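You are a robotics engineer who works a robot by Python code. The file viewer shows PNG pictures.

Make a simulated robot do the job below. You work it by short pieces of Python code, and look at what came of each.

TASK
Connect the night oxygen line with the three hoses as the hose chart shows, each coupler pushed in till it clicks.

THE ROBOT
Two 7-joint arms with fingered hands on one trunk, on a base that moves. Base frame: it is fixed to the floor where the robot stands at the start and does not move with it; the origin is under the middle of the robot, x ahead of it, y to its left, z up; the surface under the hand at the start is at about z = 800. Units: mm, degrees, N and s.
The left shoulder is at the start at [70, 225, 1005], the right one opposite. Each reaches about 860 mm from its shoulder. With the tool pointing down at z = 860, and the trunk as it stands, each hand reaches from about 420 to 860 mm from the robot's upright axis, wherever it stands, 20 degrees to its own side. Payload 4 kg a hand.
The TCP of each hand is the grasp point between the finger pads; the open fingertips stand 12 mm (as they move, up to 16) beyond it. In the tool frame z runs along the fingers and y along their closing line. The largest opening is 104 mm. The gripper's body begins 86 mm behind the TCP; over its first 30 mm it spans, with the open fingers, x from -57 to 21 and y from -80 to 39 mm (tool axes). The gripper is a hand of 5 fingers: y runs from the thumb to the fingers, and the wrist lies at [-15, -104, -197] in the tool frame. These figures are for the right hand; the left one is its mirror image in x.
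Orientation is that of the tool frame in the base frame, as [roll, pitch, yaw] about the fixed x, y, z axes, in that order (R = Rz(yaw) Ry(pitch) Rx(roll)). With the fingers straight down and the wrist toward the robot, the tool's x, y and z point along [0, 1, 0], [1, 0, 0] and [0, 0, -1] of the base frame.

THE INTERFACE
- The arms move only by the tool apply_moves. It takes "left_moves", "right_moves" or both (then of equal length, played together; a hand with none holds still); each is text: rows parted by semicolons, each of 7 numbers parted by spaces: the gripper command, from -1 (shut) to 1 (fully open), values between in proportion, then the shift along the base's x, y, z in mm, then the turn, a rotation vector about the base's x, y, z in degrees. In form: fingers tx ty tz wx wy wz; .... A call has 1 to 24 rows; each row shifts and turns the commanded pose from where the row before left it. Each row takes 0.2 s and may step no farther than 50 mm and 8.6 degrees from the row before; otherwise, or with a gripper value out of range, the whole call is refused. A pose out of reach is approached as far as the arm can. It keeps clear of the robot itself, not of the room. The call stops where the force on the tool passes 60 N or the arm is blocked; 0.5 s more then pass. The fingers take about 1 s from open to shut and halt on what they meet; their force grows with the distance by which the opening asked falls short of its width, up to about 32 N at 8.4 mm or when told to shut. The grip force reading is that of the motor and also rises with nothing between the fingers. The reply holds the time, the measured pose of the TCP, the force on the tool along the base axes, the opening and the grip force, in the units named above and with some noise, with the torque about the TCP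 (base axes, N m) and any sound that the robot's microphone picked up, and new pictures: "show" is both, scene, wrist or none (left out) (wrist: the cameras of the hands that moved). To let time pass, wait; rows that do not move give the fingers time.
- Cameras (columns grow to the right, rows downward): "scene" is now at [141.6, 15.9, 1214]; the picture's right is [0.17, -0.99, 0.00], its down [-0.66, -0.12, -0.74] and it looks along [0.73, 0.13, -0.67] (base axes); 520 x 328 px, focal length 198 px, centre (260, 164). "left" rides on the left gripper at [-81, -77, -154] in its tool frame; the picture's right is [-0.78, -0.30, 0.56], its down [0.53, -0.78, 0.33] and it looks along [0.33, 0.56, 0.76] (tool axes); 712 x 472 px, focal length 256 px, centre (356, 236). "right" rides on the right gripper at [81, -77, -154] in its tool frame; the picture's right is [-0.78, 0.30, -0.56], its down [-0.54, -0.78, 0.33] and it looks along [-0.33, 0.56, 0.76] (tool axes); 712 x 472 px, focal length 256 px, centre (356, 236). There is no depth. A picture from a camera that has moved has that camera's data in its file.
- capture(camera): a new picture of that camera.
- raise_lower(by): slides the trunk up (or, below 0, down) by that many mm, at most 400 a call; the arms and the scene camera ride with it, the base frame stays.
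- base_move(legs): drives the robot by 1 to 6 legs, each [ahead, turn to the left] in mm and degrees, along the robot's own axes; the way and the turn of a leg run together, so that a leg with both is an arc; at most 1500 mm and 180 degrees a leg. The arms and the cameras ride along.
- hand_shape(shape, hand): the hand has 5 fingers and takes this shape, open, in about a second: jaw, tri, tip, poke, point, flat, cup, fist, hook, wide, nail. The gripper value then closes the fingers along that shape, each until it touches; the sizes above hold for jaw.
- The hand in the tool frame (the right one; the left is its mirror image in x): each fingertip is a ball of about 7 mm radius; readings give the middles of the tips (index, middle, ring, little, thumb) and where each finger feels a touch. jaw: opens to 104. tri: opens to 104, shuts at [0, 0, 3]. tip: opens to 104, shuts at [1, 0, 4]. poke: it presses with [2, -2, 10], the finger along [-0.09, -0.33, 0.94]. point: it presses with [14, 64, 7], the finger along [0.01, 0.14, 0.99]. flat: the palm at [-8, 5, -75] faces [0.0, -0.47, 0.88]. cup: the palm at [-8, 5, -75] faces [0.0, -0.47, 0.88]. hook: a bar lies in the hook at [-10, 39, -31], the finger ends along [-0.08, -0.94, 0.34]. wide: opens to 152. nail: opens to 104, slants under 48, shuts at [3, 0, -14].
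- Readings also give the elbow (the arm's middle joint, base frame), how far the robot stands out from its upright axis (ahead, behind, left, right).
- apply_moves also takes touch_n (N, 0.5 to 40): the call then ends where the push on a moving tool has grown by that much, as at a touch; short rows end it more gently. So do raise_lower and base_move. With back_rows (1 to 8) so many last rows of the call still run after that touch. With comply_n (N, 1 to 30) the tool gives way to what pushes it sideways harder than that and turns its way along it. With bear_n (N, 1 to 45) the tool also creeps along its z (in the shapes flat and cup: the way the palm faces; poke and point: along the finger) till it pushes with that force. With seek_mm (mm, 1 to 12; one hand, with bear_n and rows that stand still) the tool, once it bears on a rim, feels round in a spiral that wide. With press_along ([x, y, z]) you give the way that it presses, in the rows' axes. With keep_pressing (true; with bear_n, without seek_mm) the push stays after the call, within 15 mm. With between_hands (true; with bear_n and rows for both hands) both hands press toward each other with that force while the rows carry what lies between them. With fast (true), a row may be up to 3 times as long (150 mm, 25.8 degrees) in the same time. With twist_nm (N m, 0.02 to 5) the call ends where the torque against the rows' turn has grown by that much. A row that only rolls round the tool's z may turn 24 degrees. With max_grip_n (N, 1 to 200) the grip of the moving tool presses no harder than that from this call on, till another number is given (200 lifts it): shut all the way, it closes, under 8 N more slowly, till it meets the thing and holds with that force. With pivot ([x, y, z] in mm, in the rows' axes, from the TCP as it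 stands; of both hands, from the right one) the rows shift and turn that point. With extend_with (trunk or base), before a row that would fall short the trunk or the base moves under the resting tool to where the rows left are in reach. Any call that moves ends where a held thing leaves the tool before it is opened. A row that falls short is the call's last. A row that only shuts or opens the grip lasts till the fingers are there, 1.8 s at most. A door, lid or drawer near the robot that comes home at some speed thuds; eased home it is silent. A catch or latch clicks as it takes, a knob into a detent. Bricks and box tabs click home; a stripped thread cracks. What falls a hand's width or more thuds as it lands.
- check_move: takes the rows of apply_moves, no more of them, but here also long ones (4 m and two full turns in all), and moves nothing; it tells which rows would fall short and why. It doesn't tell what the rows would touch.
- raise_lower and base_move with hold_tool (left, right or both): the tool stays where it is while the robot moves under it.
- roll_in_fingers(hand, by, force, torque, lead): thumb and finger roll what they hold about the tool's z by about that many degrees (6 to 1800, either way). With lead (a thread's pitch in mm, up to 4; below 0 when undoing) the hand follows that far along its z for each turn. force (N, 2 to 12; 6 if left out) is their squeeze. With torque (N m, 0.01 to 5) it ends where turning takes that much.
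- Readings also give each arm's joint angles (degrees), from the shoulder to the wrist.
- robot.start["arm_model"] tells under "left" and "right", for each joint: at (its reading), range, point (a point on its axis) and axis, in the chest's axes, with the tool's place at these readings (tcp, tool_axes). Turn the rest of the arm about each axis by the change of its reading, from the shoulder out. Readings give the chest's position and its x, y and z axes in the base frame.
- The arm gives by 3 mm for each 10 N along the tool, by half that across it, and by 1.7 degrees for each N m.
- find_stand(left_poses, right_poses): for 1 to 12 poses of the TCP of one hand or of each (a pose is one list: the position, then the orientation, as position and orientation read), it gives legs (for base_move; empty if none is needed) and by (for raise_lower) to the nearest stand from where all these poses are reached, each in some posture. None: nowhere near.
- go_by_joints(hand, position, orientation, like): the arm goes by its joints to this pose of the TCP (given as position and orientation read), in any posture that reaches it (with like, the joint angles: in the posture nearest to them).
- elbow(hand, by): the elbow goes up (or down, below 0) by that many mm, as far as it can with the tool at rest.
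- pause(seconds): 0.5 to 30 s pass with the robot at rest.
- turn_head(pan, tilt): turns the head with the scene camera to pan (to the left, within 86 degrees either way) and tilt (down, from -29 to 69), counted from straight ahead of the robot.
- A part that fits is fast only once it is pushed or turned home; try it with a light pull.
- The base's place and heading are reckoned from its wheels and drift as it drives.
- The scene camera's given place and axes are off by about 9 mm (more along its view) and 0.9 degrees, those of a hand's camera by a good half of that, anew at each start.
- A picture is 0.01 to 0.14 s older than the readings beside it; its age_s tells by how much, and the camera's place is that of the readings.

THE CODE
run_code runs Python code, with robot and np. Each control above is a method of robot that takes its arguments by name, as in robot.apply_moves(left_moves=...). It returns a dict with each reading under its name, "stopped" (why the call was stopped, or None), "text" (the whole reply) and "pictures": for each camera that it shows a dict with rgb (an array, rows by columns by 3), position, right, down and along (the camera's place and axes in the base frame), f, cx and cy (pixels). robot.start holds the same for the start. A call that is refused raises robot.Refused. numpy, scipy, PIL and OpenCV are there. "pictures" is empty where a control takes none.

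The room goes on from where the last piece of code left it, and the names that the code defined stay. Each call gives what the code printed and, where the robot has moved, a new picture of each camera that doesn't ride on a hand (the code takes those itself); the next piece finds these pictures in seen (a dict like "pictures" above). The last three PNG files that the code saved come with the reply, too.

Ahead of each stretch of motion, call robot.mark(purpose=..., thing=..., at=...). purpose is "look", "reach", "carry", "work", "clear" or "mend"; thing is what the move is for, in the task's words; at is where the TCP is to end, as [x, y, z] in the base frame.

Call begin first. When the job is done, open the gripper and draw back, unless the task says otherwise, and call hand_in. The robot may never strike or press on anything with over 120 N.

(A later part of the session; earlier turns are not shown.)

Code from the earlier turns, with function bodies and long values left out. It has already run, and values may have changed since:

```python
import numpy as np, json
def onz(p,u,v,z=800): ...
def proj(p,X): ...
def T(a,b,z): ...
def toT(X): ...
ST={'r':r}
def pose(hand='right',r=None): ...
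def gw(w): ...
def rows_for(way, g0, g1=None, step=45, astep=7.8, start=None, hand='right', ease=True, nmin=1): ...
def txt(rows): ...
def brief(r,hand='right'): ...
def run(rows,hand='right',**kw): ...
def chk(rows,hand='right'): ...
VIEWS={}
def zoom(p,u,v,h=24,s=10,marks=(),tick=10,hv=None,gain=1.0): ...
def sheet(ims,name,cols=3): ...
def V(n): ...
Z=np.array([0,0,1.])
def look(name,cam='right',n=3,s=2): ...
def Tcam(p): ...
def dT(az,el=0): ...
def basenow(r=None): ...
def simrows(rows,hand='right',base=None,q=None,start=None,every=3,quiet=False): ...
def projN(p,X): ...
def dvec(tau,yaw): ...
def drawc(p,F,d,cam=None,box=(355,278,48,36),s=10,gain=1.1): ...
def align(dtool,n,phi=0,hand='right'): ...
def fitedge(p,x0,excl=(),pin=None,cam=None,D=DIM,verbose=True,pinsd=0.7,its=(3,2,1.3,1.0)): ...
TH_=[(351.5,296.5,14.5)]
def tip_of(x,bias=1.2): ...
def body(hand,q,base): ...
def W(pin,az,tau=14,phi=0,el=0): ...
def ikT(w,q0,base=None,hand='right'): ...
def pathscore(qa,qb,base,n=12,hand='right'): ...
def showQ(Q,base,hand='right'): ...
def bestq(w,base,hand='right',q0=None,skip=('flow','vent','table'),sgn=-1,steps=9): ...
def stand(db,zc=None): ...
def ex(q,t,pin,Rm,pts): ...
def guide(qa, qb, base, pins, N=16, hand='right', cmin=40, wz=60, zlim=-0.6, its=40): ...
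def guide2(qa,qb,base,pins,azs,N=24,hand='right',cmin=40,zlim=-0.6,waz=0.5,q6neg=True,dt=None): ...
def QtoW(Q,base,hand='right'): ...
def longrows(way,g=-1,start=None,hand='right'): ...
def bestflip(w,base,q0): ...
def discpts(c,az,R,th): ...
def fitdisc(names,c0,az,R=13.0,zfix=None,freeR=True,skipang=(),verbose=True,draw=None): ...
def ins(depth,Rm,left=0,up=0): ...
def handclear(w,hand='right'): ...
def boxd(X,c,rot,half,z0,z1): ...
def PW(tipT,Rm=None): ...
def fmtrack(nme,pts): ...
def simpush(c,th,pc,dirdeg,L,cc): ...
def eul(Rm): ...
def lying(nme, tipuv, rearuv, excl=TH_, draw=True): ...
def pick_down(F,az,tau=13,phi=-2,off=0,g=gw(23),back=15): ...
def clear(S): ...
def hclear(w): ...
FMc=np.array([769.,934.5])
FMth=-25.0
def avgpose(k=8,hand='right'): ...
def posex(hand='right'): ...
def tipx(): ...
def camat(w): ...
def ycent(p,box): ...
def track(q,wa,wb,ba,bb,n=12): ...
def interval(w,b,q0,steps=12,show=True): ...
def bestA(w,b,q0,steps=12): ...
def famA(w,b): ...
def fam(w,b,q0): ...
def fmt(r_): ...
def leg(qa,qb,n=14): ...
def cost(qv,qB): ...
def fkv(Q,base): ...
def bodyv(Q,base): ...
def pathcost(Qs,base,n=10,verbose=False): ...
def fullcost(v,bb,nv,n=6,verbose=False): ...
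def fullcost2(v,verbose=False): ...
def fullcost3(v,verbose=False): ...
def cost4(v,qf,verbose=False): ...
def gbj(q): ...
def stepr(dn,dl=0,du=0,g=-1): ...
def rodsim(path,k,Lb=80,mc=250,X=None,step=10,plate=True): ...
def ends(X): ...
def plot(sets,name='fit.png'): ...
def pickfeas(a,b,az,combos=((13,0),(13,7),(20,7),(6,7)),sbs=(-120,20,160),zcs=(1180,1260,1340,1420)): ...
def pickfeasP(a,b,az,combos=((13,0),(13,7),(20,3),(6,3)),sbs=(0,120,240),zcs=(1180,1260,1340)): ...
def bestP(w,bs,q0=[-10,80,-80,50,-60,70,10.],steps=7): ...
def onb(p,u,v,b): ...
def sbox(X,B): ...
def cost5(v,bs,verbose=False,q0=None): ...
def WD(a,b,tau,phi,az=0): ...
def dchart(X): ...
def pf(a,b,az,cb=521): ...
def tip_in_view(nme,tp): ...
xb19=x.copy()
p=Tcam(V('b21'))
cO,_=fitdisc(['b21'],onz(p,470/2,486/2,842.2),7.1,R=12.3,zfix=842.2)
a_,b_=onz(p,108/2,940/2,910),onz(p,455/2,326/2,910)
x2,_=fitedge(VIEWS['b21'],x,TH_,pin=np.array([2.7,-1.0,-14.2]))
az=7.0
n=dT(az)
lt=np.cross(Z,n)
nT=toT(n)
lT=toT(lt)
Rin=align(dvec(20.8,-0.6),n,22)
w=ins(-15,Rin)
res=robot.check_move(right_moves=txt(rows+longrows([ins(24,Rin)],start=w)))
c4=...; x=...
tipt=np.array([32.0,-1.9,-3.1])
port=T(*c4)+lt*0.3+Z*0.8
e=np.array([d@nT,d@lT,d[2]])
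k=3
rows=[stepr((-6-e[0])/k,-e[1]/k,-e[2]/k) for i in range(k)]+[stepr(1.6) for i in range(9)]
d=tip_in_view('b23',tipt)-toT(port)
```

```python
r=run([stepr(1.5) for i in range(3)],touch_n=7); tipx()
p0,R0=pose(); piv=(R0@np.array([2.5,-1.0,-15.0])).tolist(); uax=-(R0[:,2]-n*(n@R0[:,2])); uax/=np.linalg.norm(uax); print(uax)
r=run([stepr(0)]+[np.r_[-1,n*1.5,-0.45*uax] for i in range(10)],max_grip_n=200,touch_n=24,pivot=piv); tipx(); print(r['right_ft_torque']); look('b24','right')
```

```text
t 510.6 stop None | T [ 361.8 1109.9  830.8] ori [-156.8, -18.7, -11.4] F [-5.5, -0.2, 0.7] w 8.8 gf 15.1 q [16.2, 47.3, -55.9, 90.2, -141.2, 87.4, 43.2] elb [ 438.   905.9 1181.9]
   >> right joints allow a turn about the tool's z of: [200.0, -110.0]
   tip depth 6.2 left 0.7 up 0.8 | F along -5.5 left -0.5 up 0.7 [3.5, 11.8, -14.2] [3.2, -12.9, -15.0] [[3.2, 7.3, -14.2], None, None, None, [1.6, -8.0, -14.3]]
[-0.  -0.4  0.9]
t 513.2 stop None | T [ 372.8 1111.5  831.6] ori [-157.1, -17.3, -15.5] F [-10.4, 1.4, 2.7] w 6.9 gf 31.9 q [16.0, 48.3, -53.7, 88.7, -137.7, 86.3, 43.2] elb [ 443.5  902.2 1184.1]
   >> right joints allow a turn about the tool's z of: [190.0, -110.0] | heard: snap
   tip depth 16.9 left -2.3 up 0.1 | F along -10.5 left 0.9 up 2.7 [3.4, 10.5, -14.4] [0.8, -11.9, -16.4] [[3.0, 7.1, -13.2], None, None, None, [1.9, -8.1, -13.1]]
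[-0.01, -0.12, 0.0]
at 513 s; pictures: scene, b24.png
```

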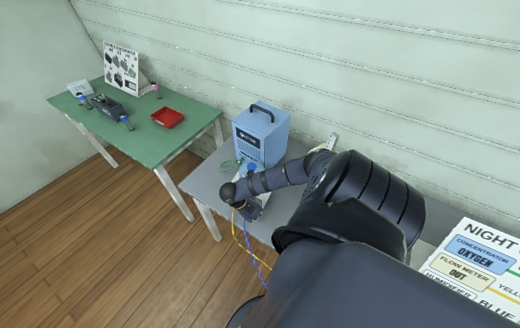

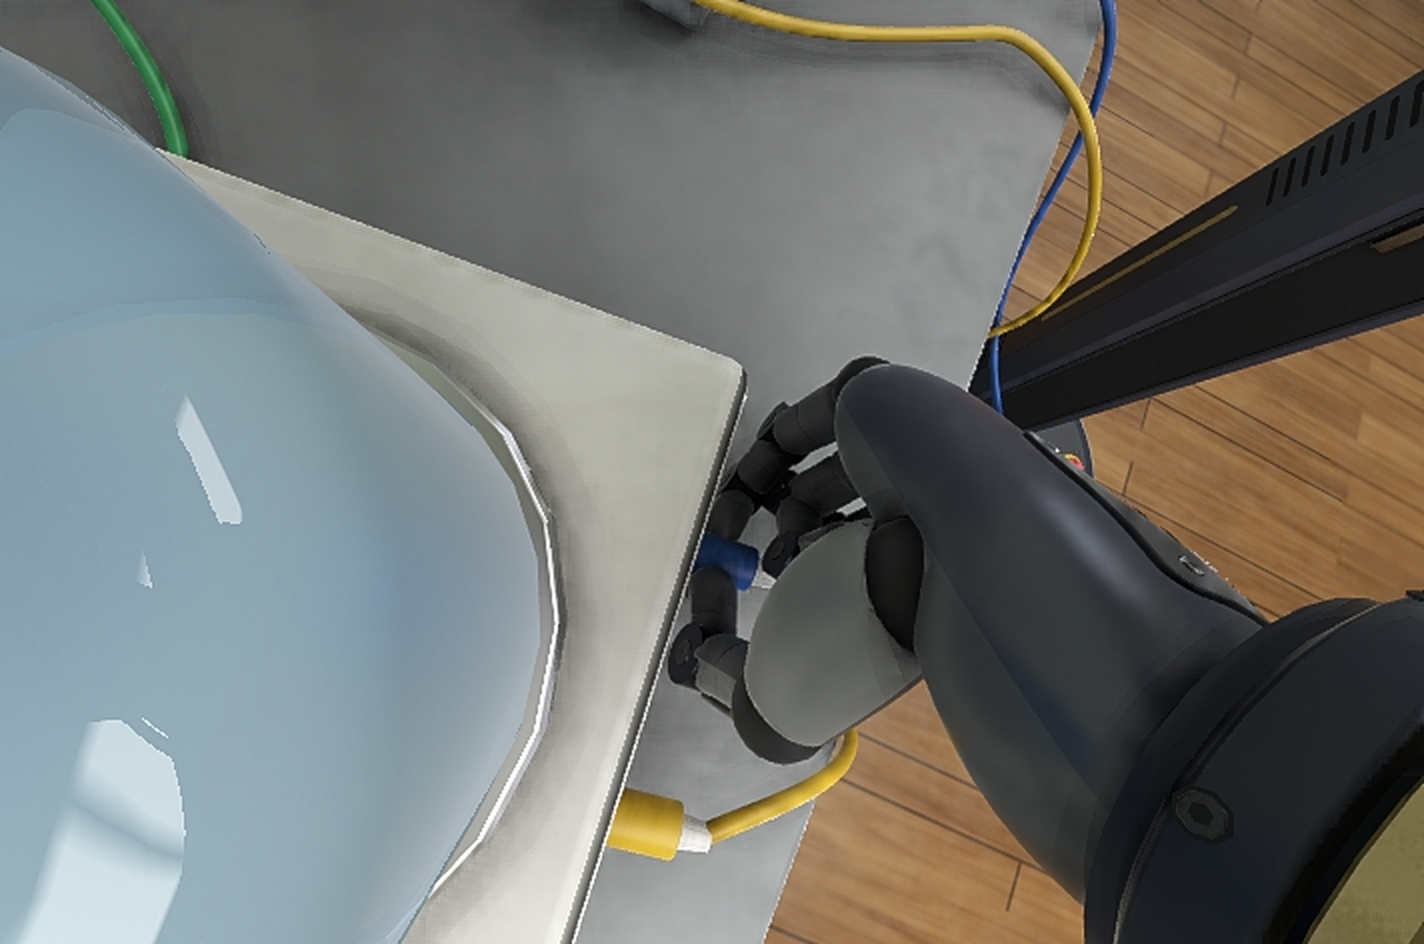

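```python
r=run([stepr(-1.8) for i in range(7)]+[stepr(0),stepr(0)]); tipx()
```

```text
t 515.2 stop None | T [ 371.  1111.3  830.9] ori [-157.3, -17.6, -15.4] F [6.3, 0.0, 2.2] w 6.7 gf 32.7 q [16.2, 47.8, -54.0, 88.8, -138.3, 87.1, 43.9] elb [ 437.8  908.8 1181.8]
   >> right joints allow a turn about the tool's z of: [190.0, -120.0]
   tip depth 17.0 left -1.8 up 0.9 | F along 6.3 left 0.3 up 2.2 [4.2, 10.3, -13.8] [3.3, -12.6, -15.6] [[2.7, 5.8, -12.6], None, None, None, [4.0, -8.0, -13.0]]
at 515 s; pictures: scene
```

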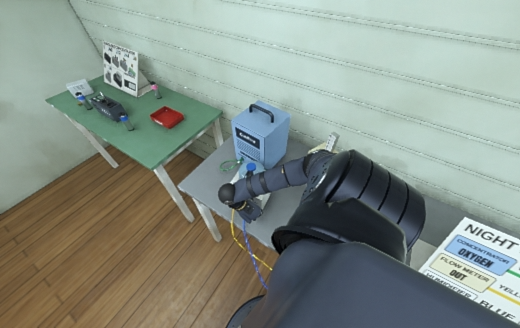

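```python
def sv(v,g): return np.r_[g,v,0,0,0]
rowsA=[sv(n*2,gw(14)),sv(n*0,gw(24)),sv(n*0,gw(24)),sv(-3*n+9*uax,gw(24)),sv(-9*n+17*uax,gw(24))]
p0,R0=pose(); stA=(p0+sum(rw[1:4] for rw in rowsA),R0)
for fin in (W((320,1085,1010),15,36,14),W((330,1090,1040),25,42,12)):
    rowsB=rows_for([W((335,1092,905),5,23,20),fin],gw(24),gw(70),start=stA,step=35,astep=6); q_,st=simrows(rowsA+rowsB,every=3); chk(rowsA+rowsB)
    cv=camat(fin); print([np.round(proj(cv,T(*X))) for X in ((385,1108,842),(376,1189,842),(572,1290,842),(725,985,842),(700,925,842),(472,712,842))])
```

```text
2 [ 372.9 1111.5  830.9] q [  16.   48.  -54.   88. -138.   87.   43.] err 0.000 elb [ 439.  906. 1183.] hum 5
5 [ 351.2 1098.6  868. ] q [  16.   50.  -54.   98. -138.   94.   49.] err 0.000 elb [ 447.  903. 1190.] hum 29
8 [ 327.9 1092.3  949.1] q [  23.   48.  -59.  110. -139.  115.   56.] err 0.000 elb [ 441.  929. 1195.] hum 74
10 [ 325.7 1088.7  997.3] q [  47.   52.  -86.  116. -124.  115.   69.] err 0.000 elb [ 454.  991. 1257.] bottle 109
worst (5, 'hum', 2)
11 rows: every row is in reach
right fingertips at the last pose, as now bent (base frame): [[502.0, 1002.0, 1008.0], [465.0, 1003.0, 1039.0], [448.0, 1005.0, 1036.0], [435.0, 1006.0, 1034.0], [499.0, 1024.0, 1014.0]]
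[array([314., 298.]), array([281., 361.]), array([114., 346.]), array([198., 137.]), array([231., 119.]), array([398.,  84.])]
2 [ 372.9 1111.5  830.9] q [  16.   48.  -54.   88. -138.   87.   43.] err 0.000 elb [ 439.  906. 1183.] hum 5
5 [ 350.  1098.3  868.8] q [  16.   49.  -54.   99. -138.   95.   49.] err 0.000 elb [ 446.  903. 1190.] hum 30
8 [ 336.8 1095.5  950.7] q [  22.   49.  -59.  111. -142.  115.   53.] err 0.000 elb [ 445.  924. 1196.] hum 67
11 [ 336.4 1094.7 1028. ] q [  63.   51. -105.  121. -122.  115.   71.] err 0.000 elb [ 453. 1024. 1300.] bottle 116
worst (5, 'hum', 2)
12 rows: every row is in reach
right fingertips at the last pose, as now bent (base frame): [[515.0, 1005.0, 1038.0], [475.0, 1001.0, 1065.0], [458.0, 1000.0, 1061.0], [445.0, 1000.0, 1057.0], [508.0, 1027.0, 1043.0]]
[array([341., 305.]), array([306., 358.]), array([174., 321.]), array([259., 151.]), array([288., 137.]), array([444., 111.])]
at 515 s; pictures: scene
```

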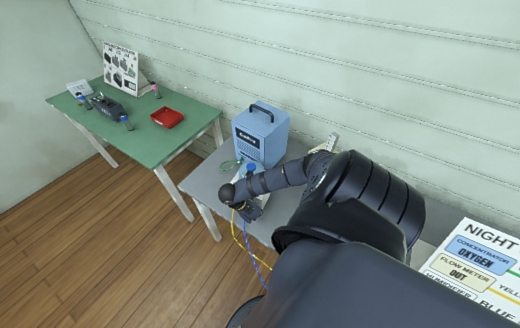

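```python
fin=W((305,1080,1030),12,31,18)
rowsB=rows_for([W((335,1092,905),5,23,20),fin],gw(24),1.0,start=stA,step=35,astep=6); q_,st=simrows(rowsA+rowsB,every=3); res=robot.check_move(right_moves=txt(rowsA+rowsB)); print(res['text'])
robot.mark(purpose='clear',thing='blue hose coupler',at=fin[0].tolist())
if 'every row is in reach' in res['text']:
    r=run(rowsA+rowsB,max_grip_n=200); look('f1','right'); look('f1s','scene')
```

```text
2 [ 372.9 1111.5  830.9] q [  16.   48.  -54.   88. -138.   87.   43.] err 0.000 elb [ 439.  906. 1183.] hum 5
5 [ 350.5 1098.4  870.1] q [  16.   50.  -54.   99. -138.   95.   49.] err 0.000 elb [ 447.  904. 1191.] hum 30
8 [ 315.2 1089.3  962.8] q [  22.   49.  -57.  115. -137.  115.   58.] err 0.000 elb [ 445.  925. 1198.] hum 92
10 [ 309.6 1084.2 1017. ] q [  44.   54.  -78.  122. -122.  115.   71.] err 0.000 elb [ 463.  977. 1257.] bottle 132
worst (5, 'hum', 2)
every row is in reach
right fingertips at the last pose, as now bent (base frame): [[486.0, 1000.0, 1027.0], [452.0, 1000.0, 1061.0], [434.0, 1002.0, 1060.0], [421.0, 1004.0, 1059.0], [484.0, 1021.0, 1035.0]]
t 518.5 stop None | T [ 306.7 1079.5 1017.2] ori [-159.2, -28.9, -8.7] F [0.1, 0.4, 0.5] w 92.6 gf 0.1 q [42.7, 54.3, -76.8, 123.4, -122.2, 115.5, 71.4] elb [ 459.9  973.2 1253.6]
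   >> right joints allow a turn about the tool's z of: [110.0, -80.0]
at 523 s; pictures: scene, f1.png, f1s.png
```

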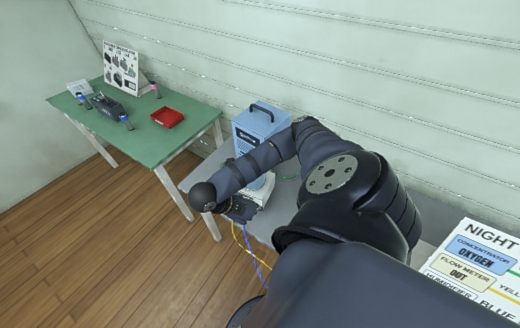

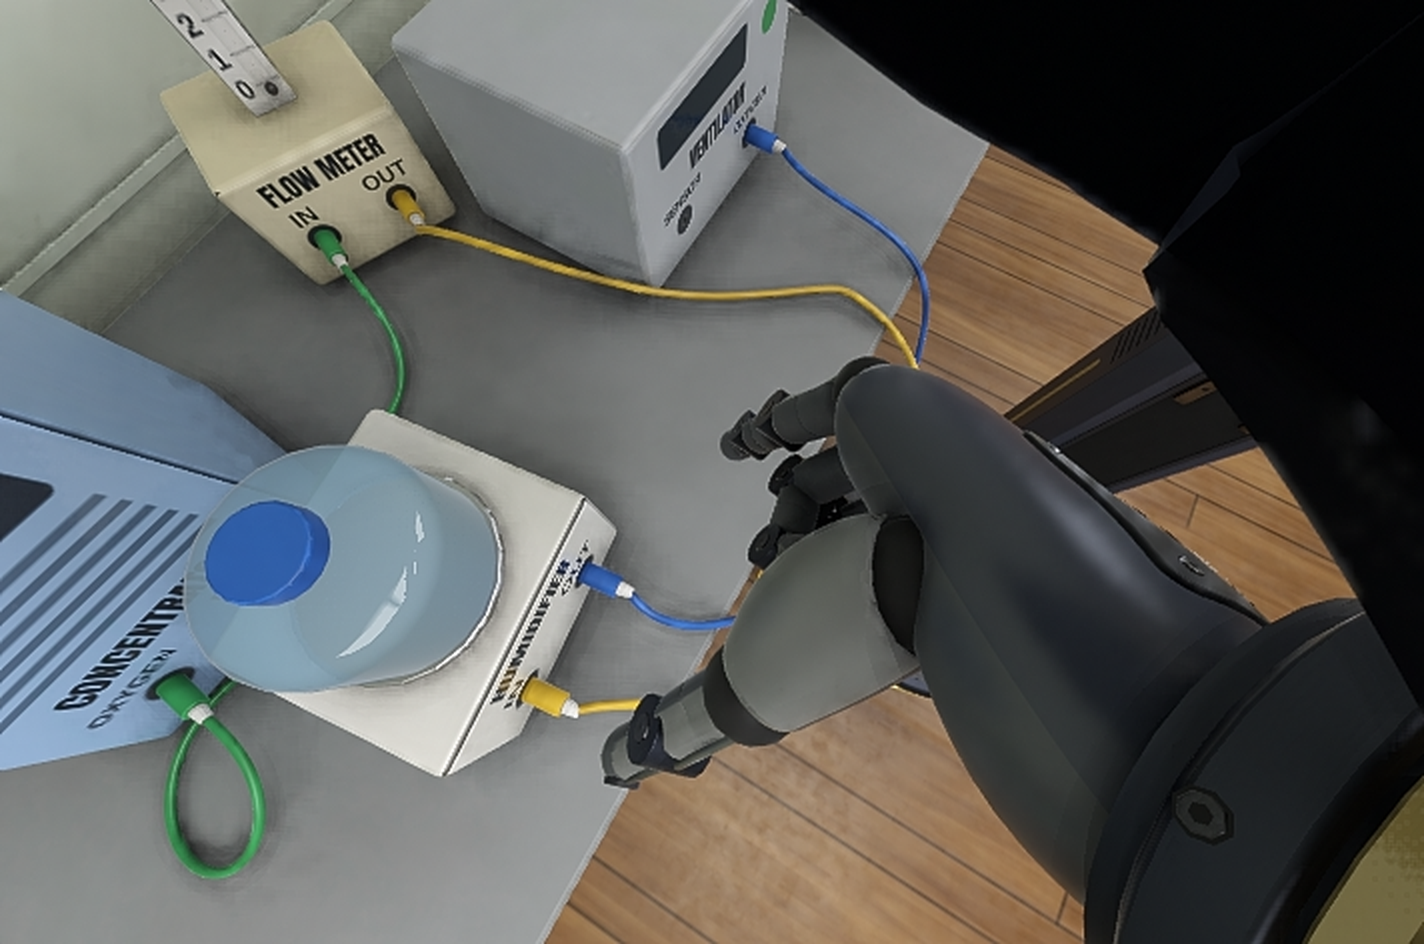

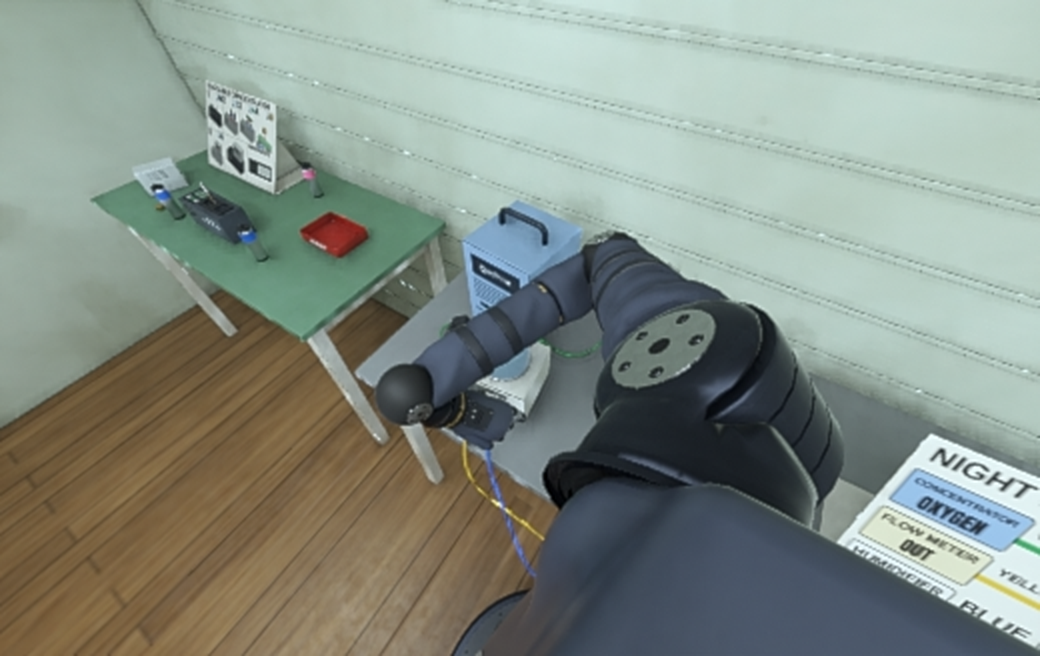

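```python
r=ST['r']; print(r['right_ft_torque'],r['right_force'])
for q in (np.array(r['right_joint angles'],float),np.array([22.6,34.0,-61.6,81.5,49.1,-106.8,-139.0]),np.array(robot.start['arm_model']['right']['at'])):
    S,pts=body('right',q,basenow()); c=S[20,:3]; u=pts[3]-pts[5]; u/=np.linalg.norm(u); v=c-pts[5]; s=max(v@u,0); print('camera to forearm axis',round(np.linalg.norm(v-s*u),1),'along',round(s))
P=VIEWS['f1']
sheet([zoom(P,u/2,v/2,24,12,tick=100,gain=1.15) for u,v in ((185,697),(328,245),(405,203),(545,697),(600,578),(762,138))],'fit.png',3)
p=Tcam(V('f1'))
A1,A2,A3,A4=[onz(p,u/2,v/2,901) for u,v in ((217,193),(395,113),(327,20),(161,94))]; print(np.round([A1,A2,A3,A4])); print('centre',np.round((A1+A2+A3+A4)/4),'yaw',np.degrees(np.arctan2(*((A4-A1)+(A3-A2))[1::-1])),FMc,FMth)
print('hum',[np.round(onz(p,u/2,v/2,910)) for u,v in ((443,776),(586,497),(374,409))],'vent',[np.round(onz(p,u/2,v/2,951)) for u,v in ((624,149),(391,45))])
```

```text
[0.02, 0.0, 0.03] [0.1, 0.4, 0.5]
camera to forearm axis 41.8 along 100
camera to forearm axis 85.5 along 67
camera to forearm axis 108.6 along 0
[[ 752. 1012.  901.]
 [ 689.  888.  901.]
 [ 803.  837.  901.]
 [ 861.  963.  901.]]
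centre [776. 925. 901.] yaw -24.354459681518982 [769.  934.5] -25.0
hum [array([ 373., 1226.,  910.]), array([ 390., 1071.,  910.]), array([ 534., 1088.,  910.])] vent [array([479., 877., 951.]), array([663., 877., 951.])]
at 523 s; pictures: fit.png
```

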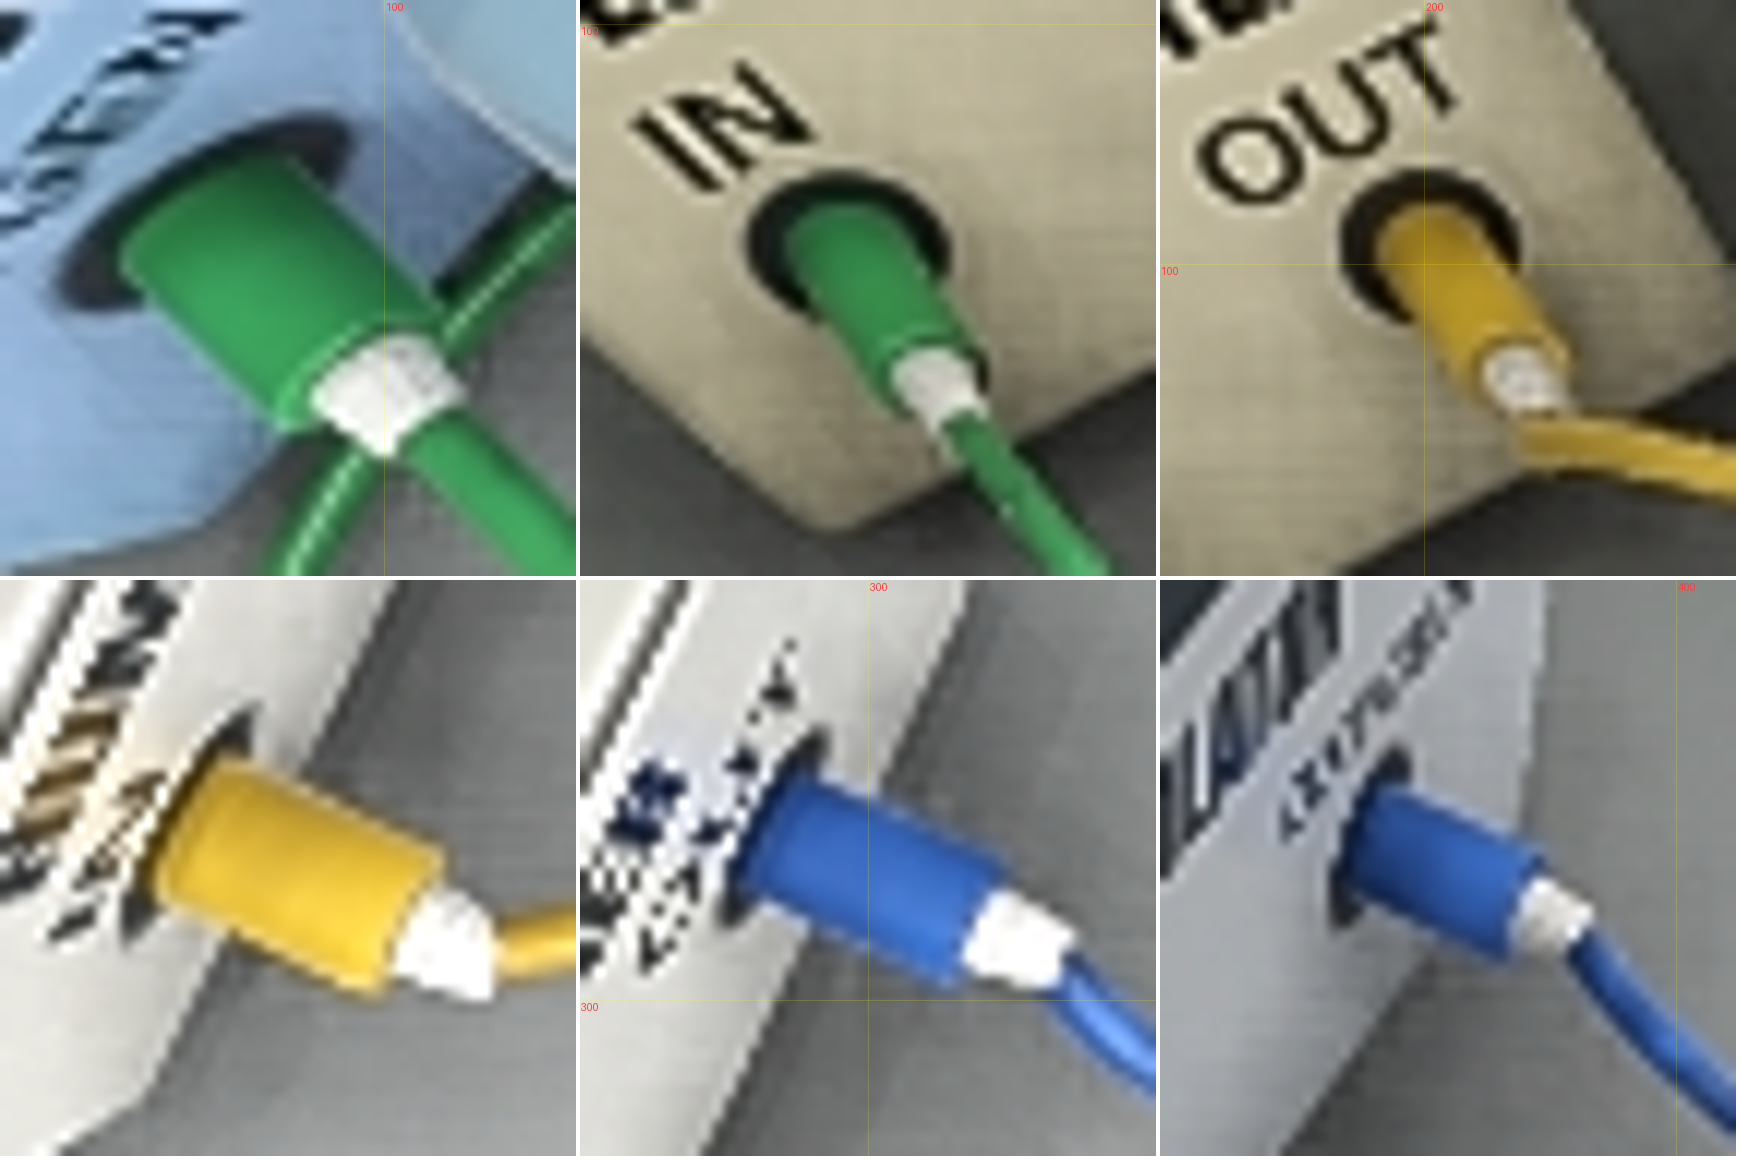

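```python
r=robot.pause(seconds=1.5); ST['r']=r; brief(r); print(r['right_ft_torque'],r.get('right_touch'),r['left_force'])
look('f2','right')
d=np.abs(VIEWS['f2']['rgb'].astype(float)-VIEWS['f1']['rgb']).mean(2); print(d.mean(),(d>30).sum())
```

```text
t 526.8 stop None | T [ 306.5 1079.5 1016.7] ori [-159.1, -28.7, -8.7] F [-0.1, 0.3, -0.7] w 92.8 gf 0.1 q [42.6, 54.3, -76.7, 123.3, -122.2, 115.5, 71.4] elb [ 459.9  973.2 1253.6]
[0.0, 0.01, -0.02] None [-0.1, 0.8, -0.2]
4.418705960769377 184
at 529 s; pictures: scene, f2.png
```

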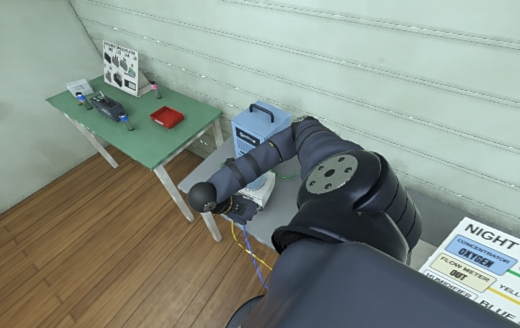

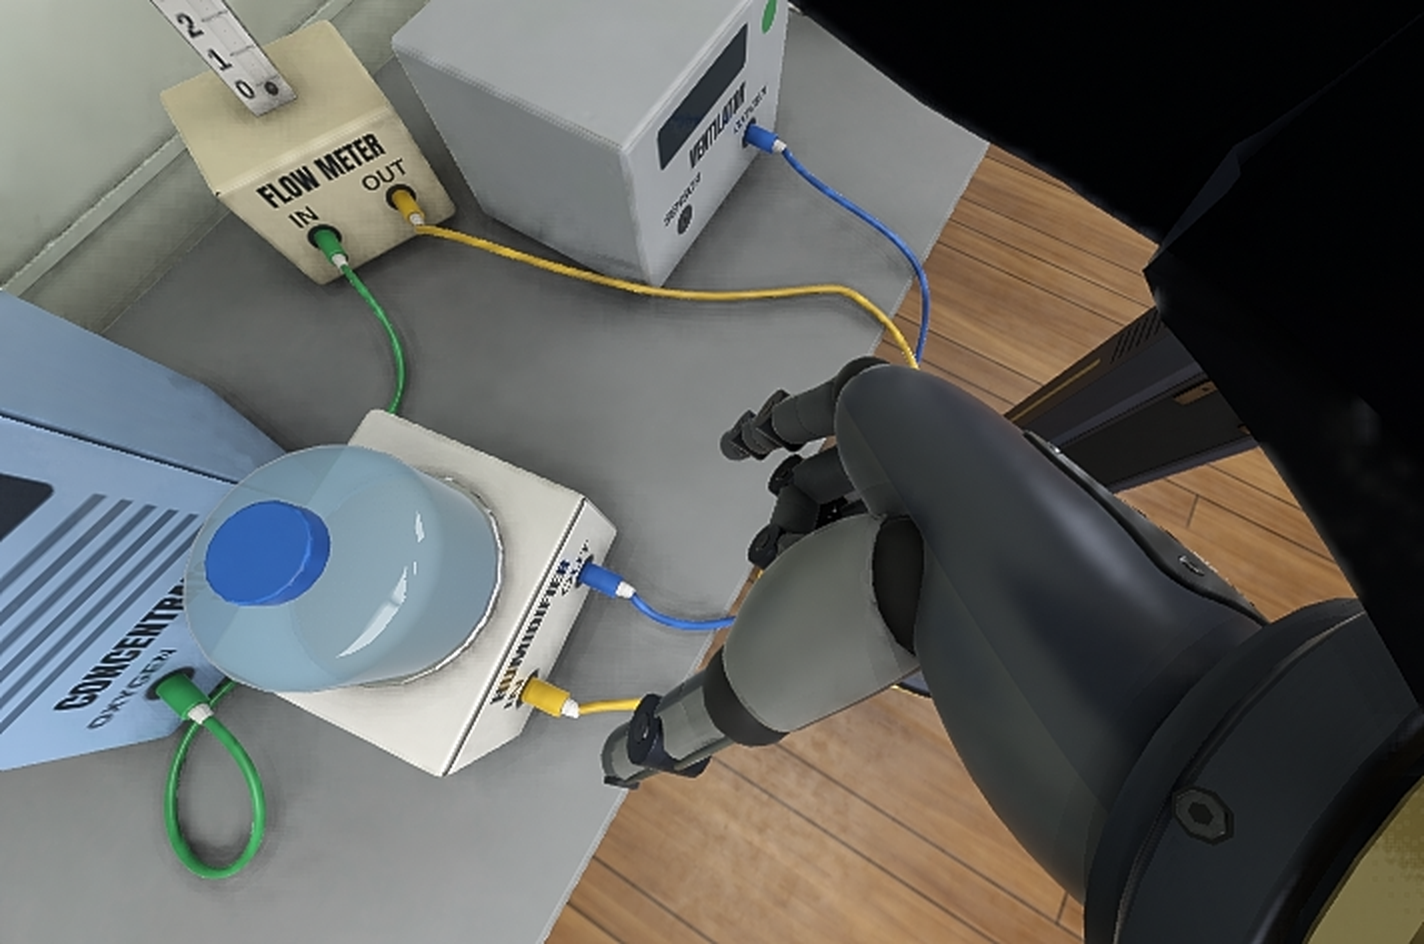

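Request:
hand_in()

```text
Handed in.
```

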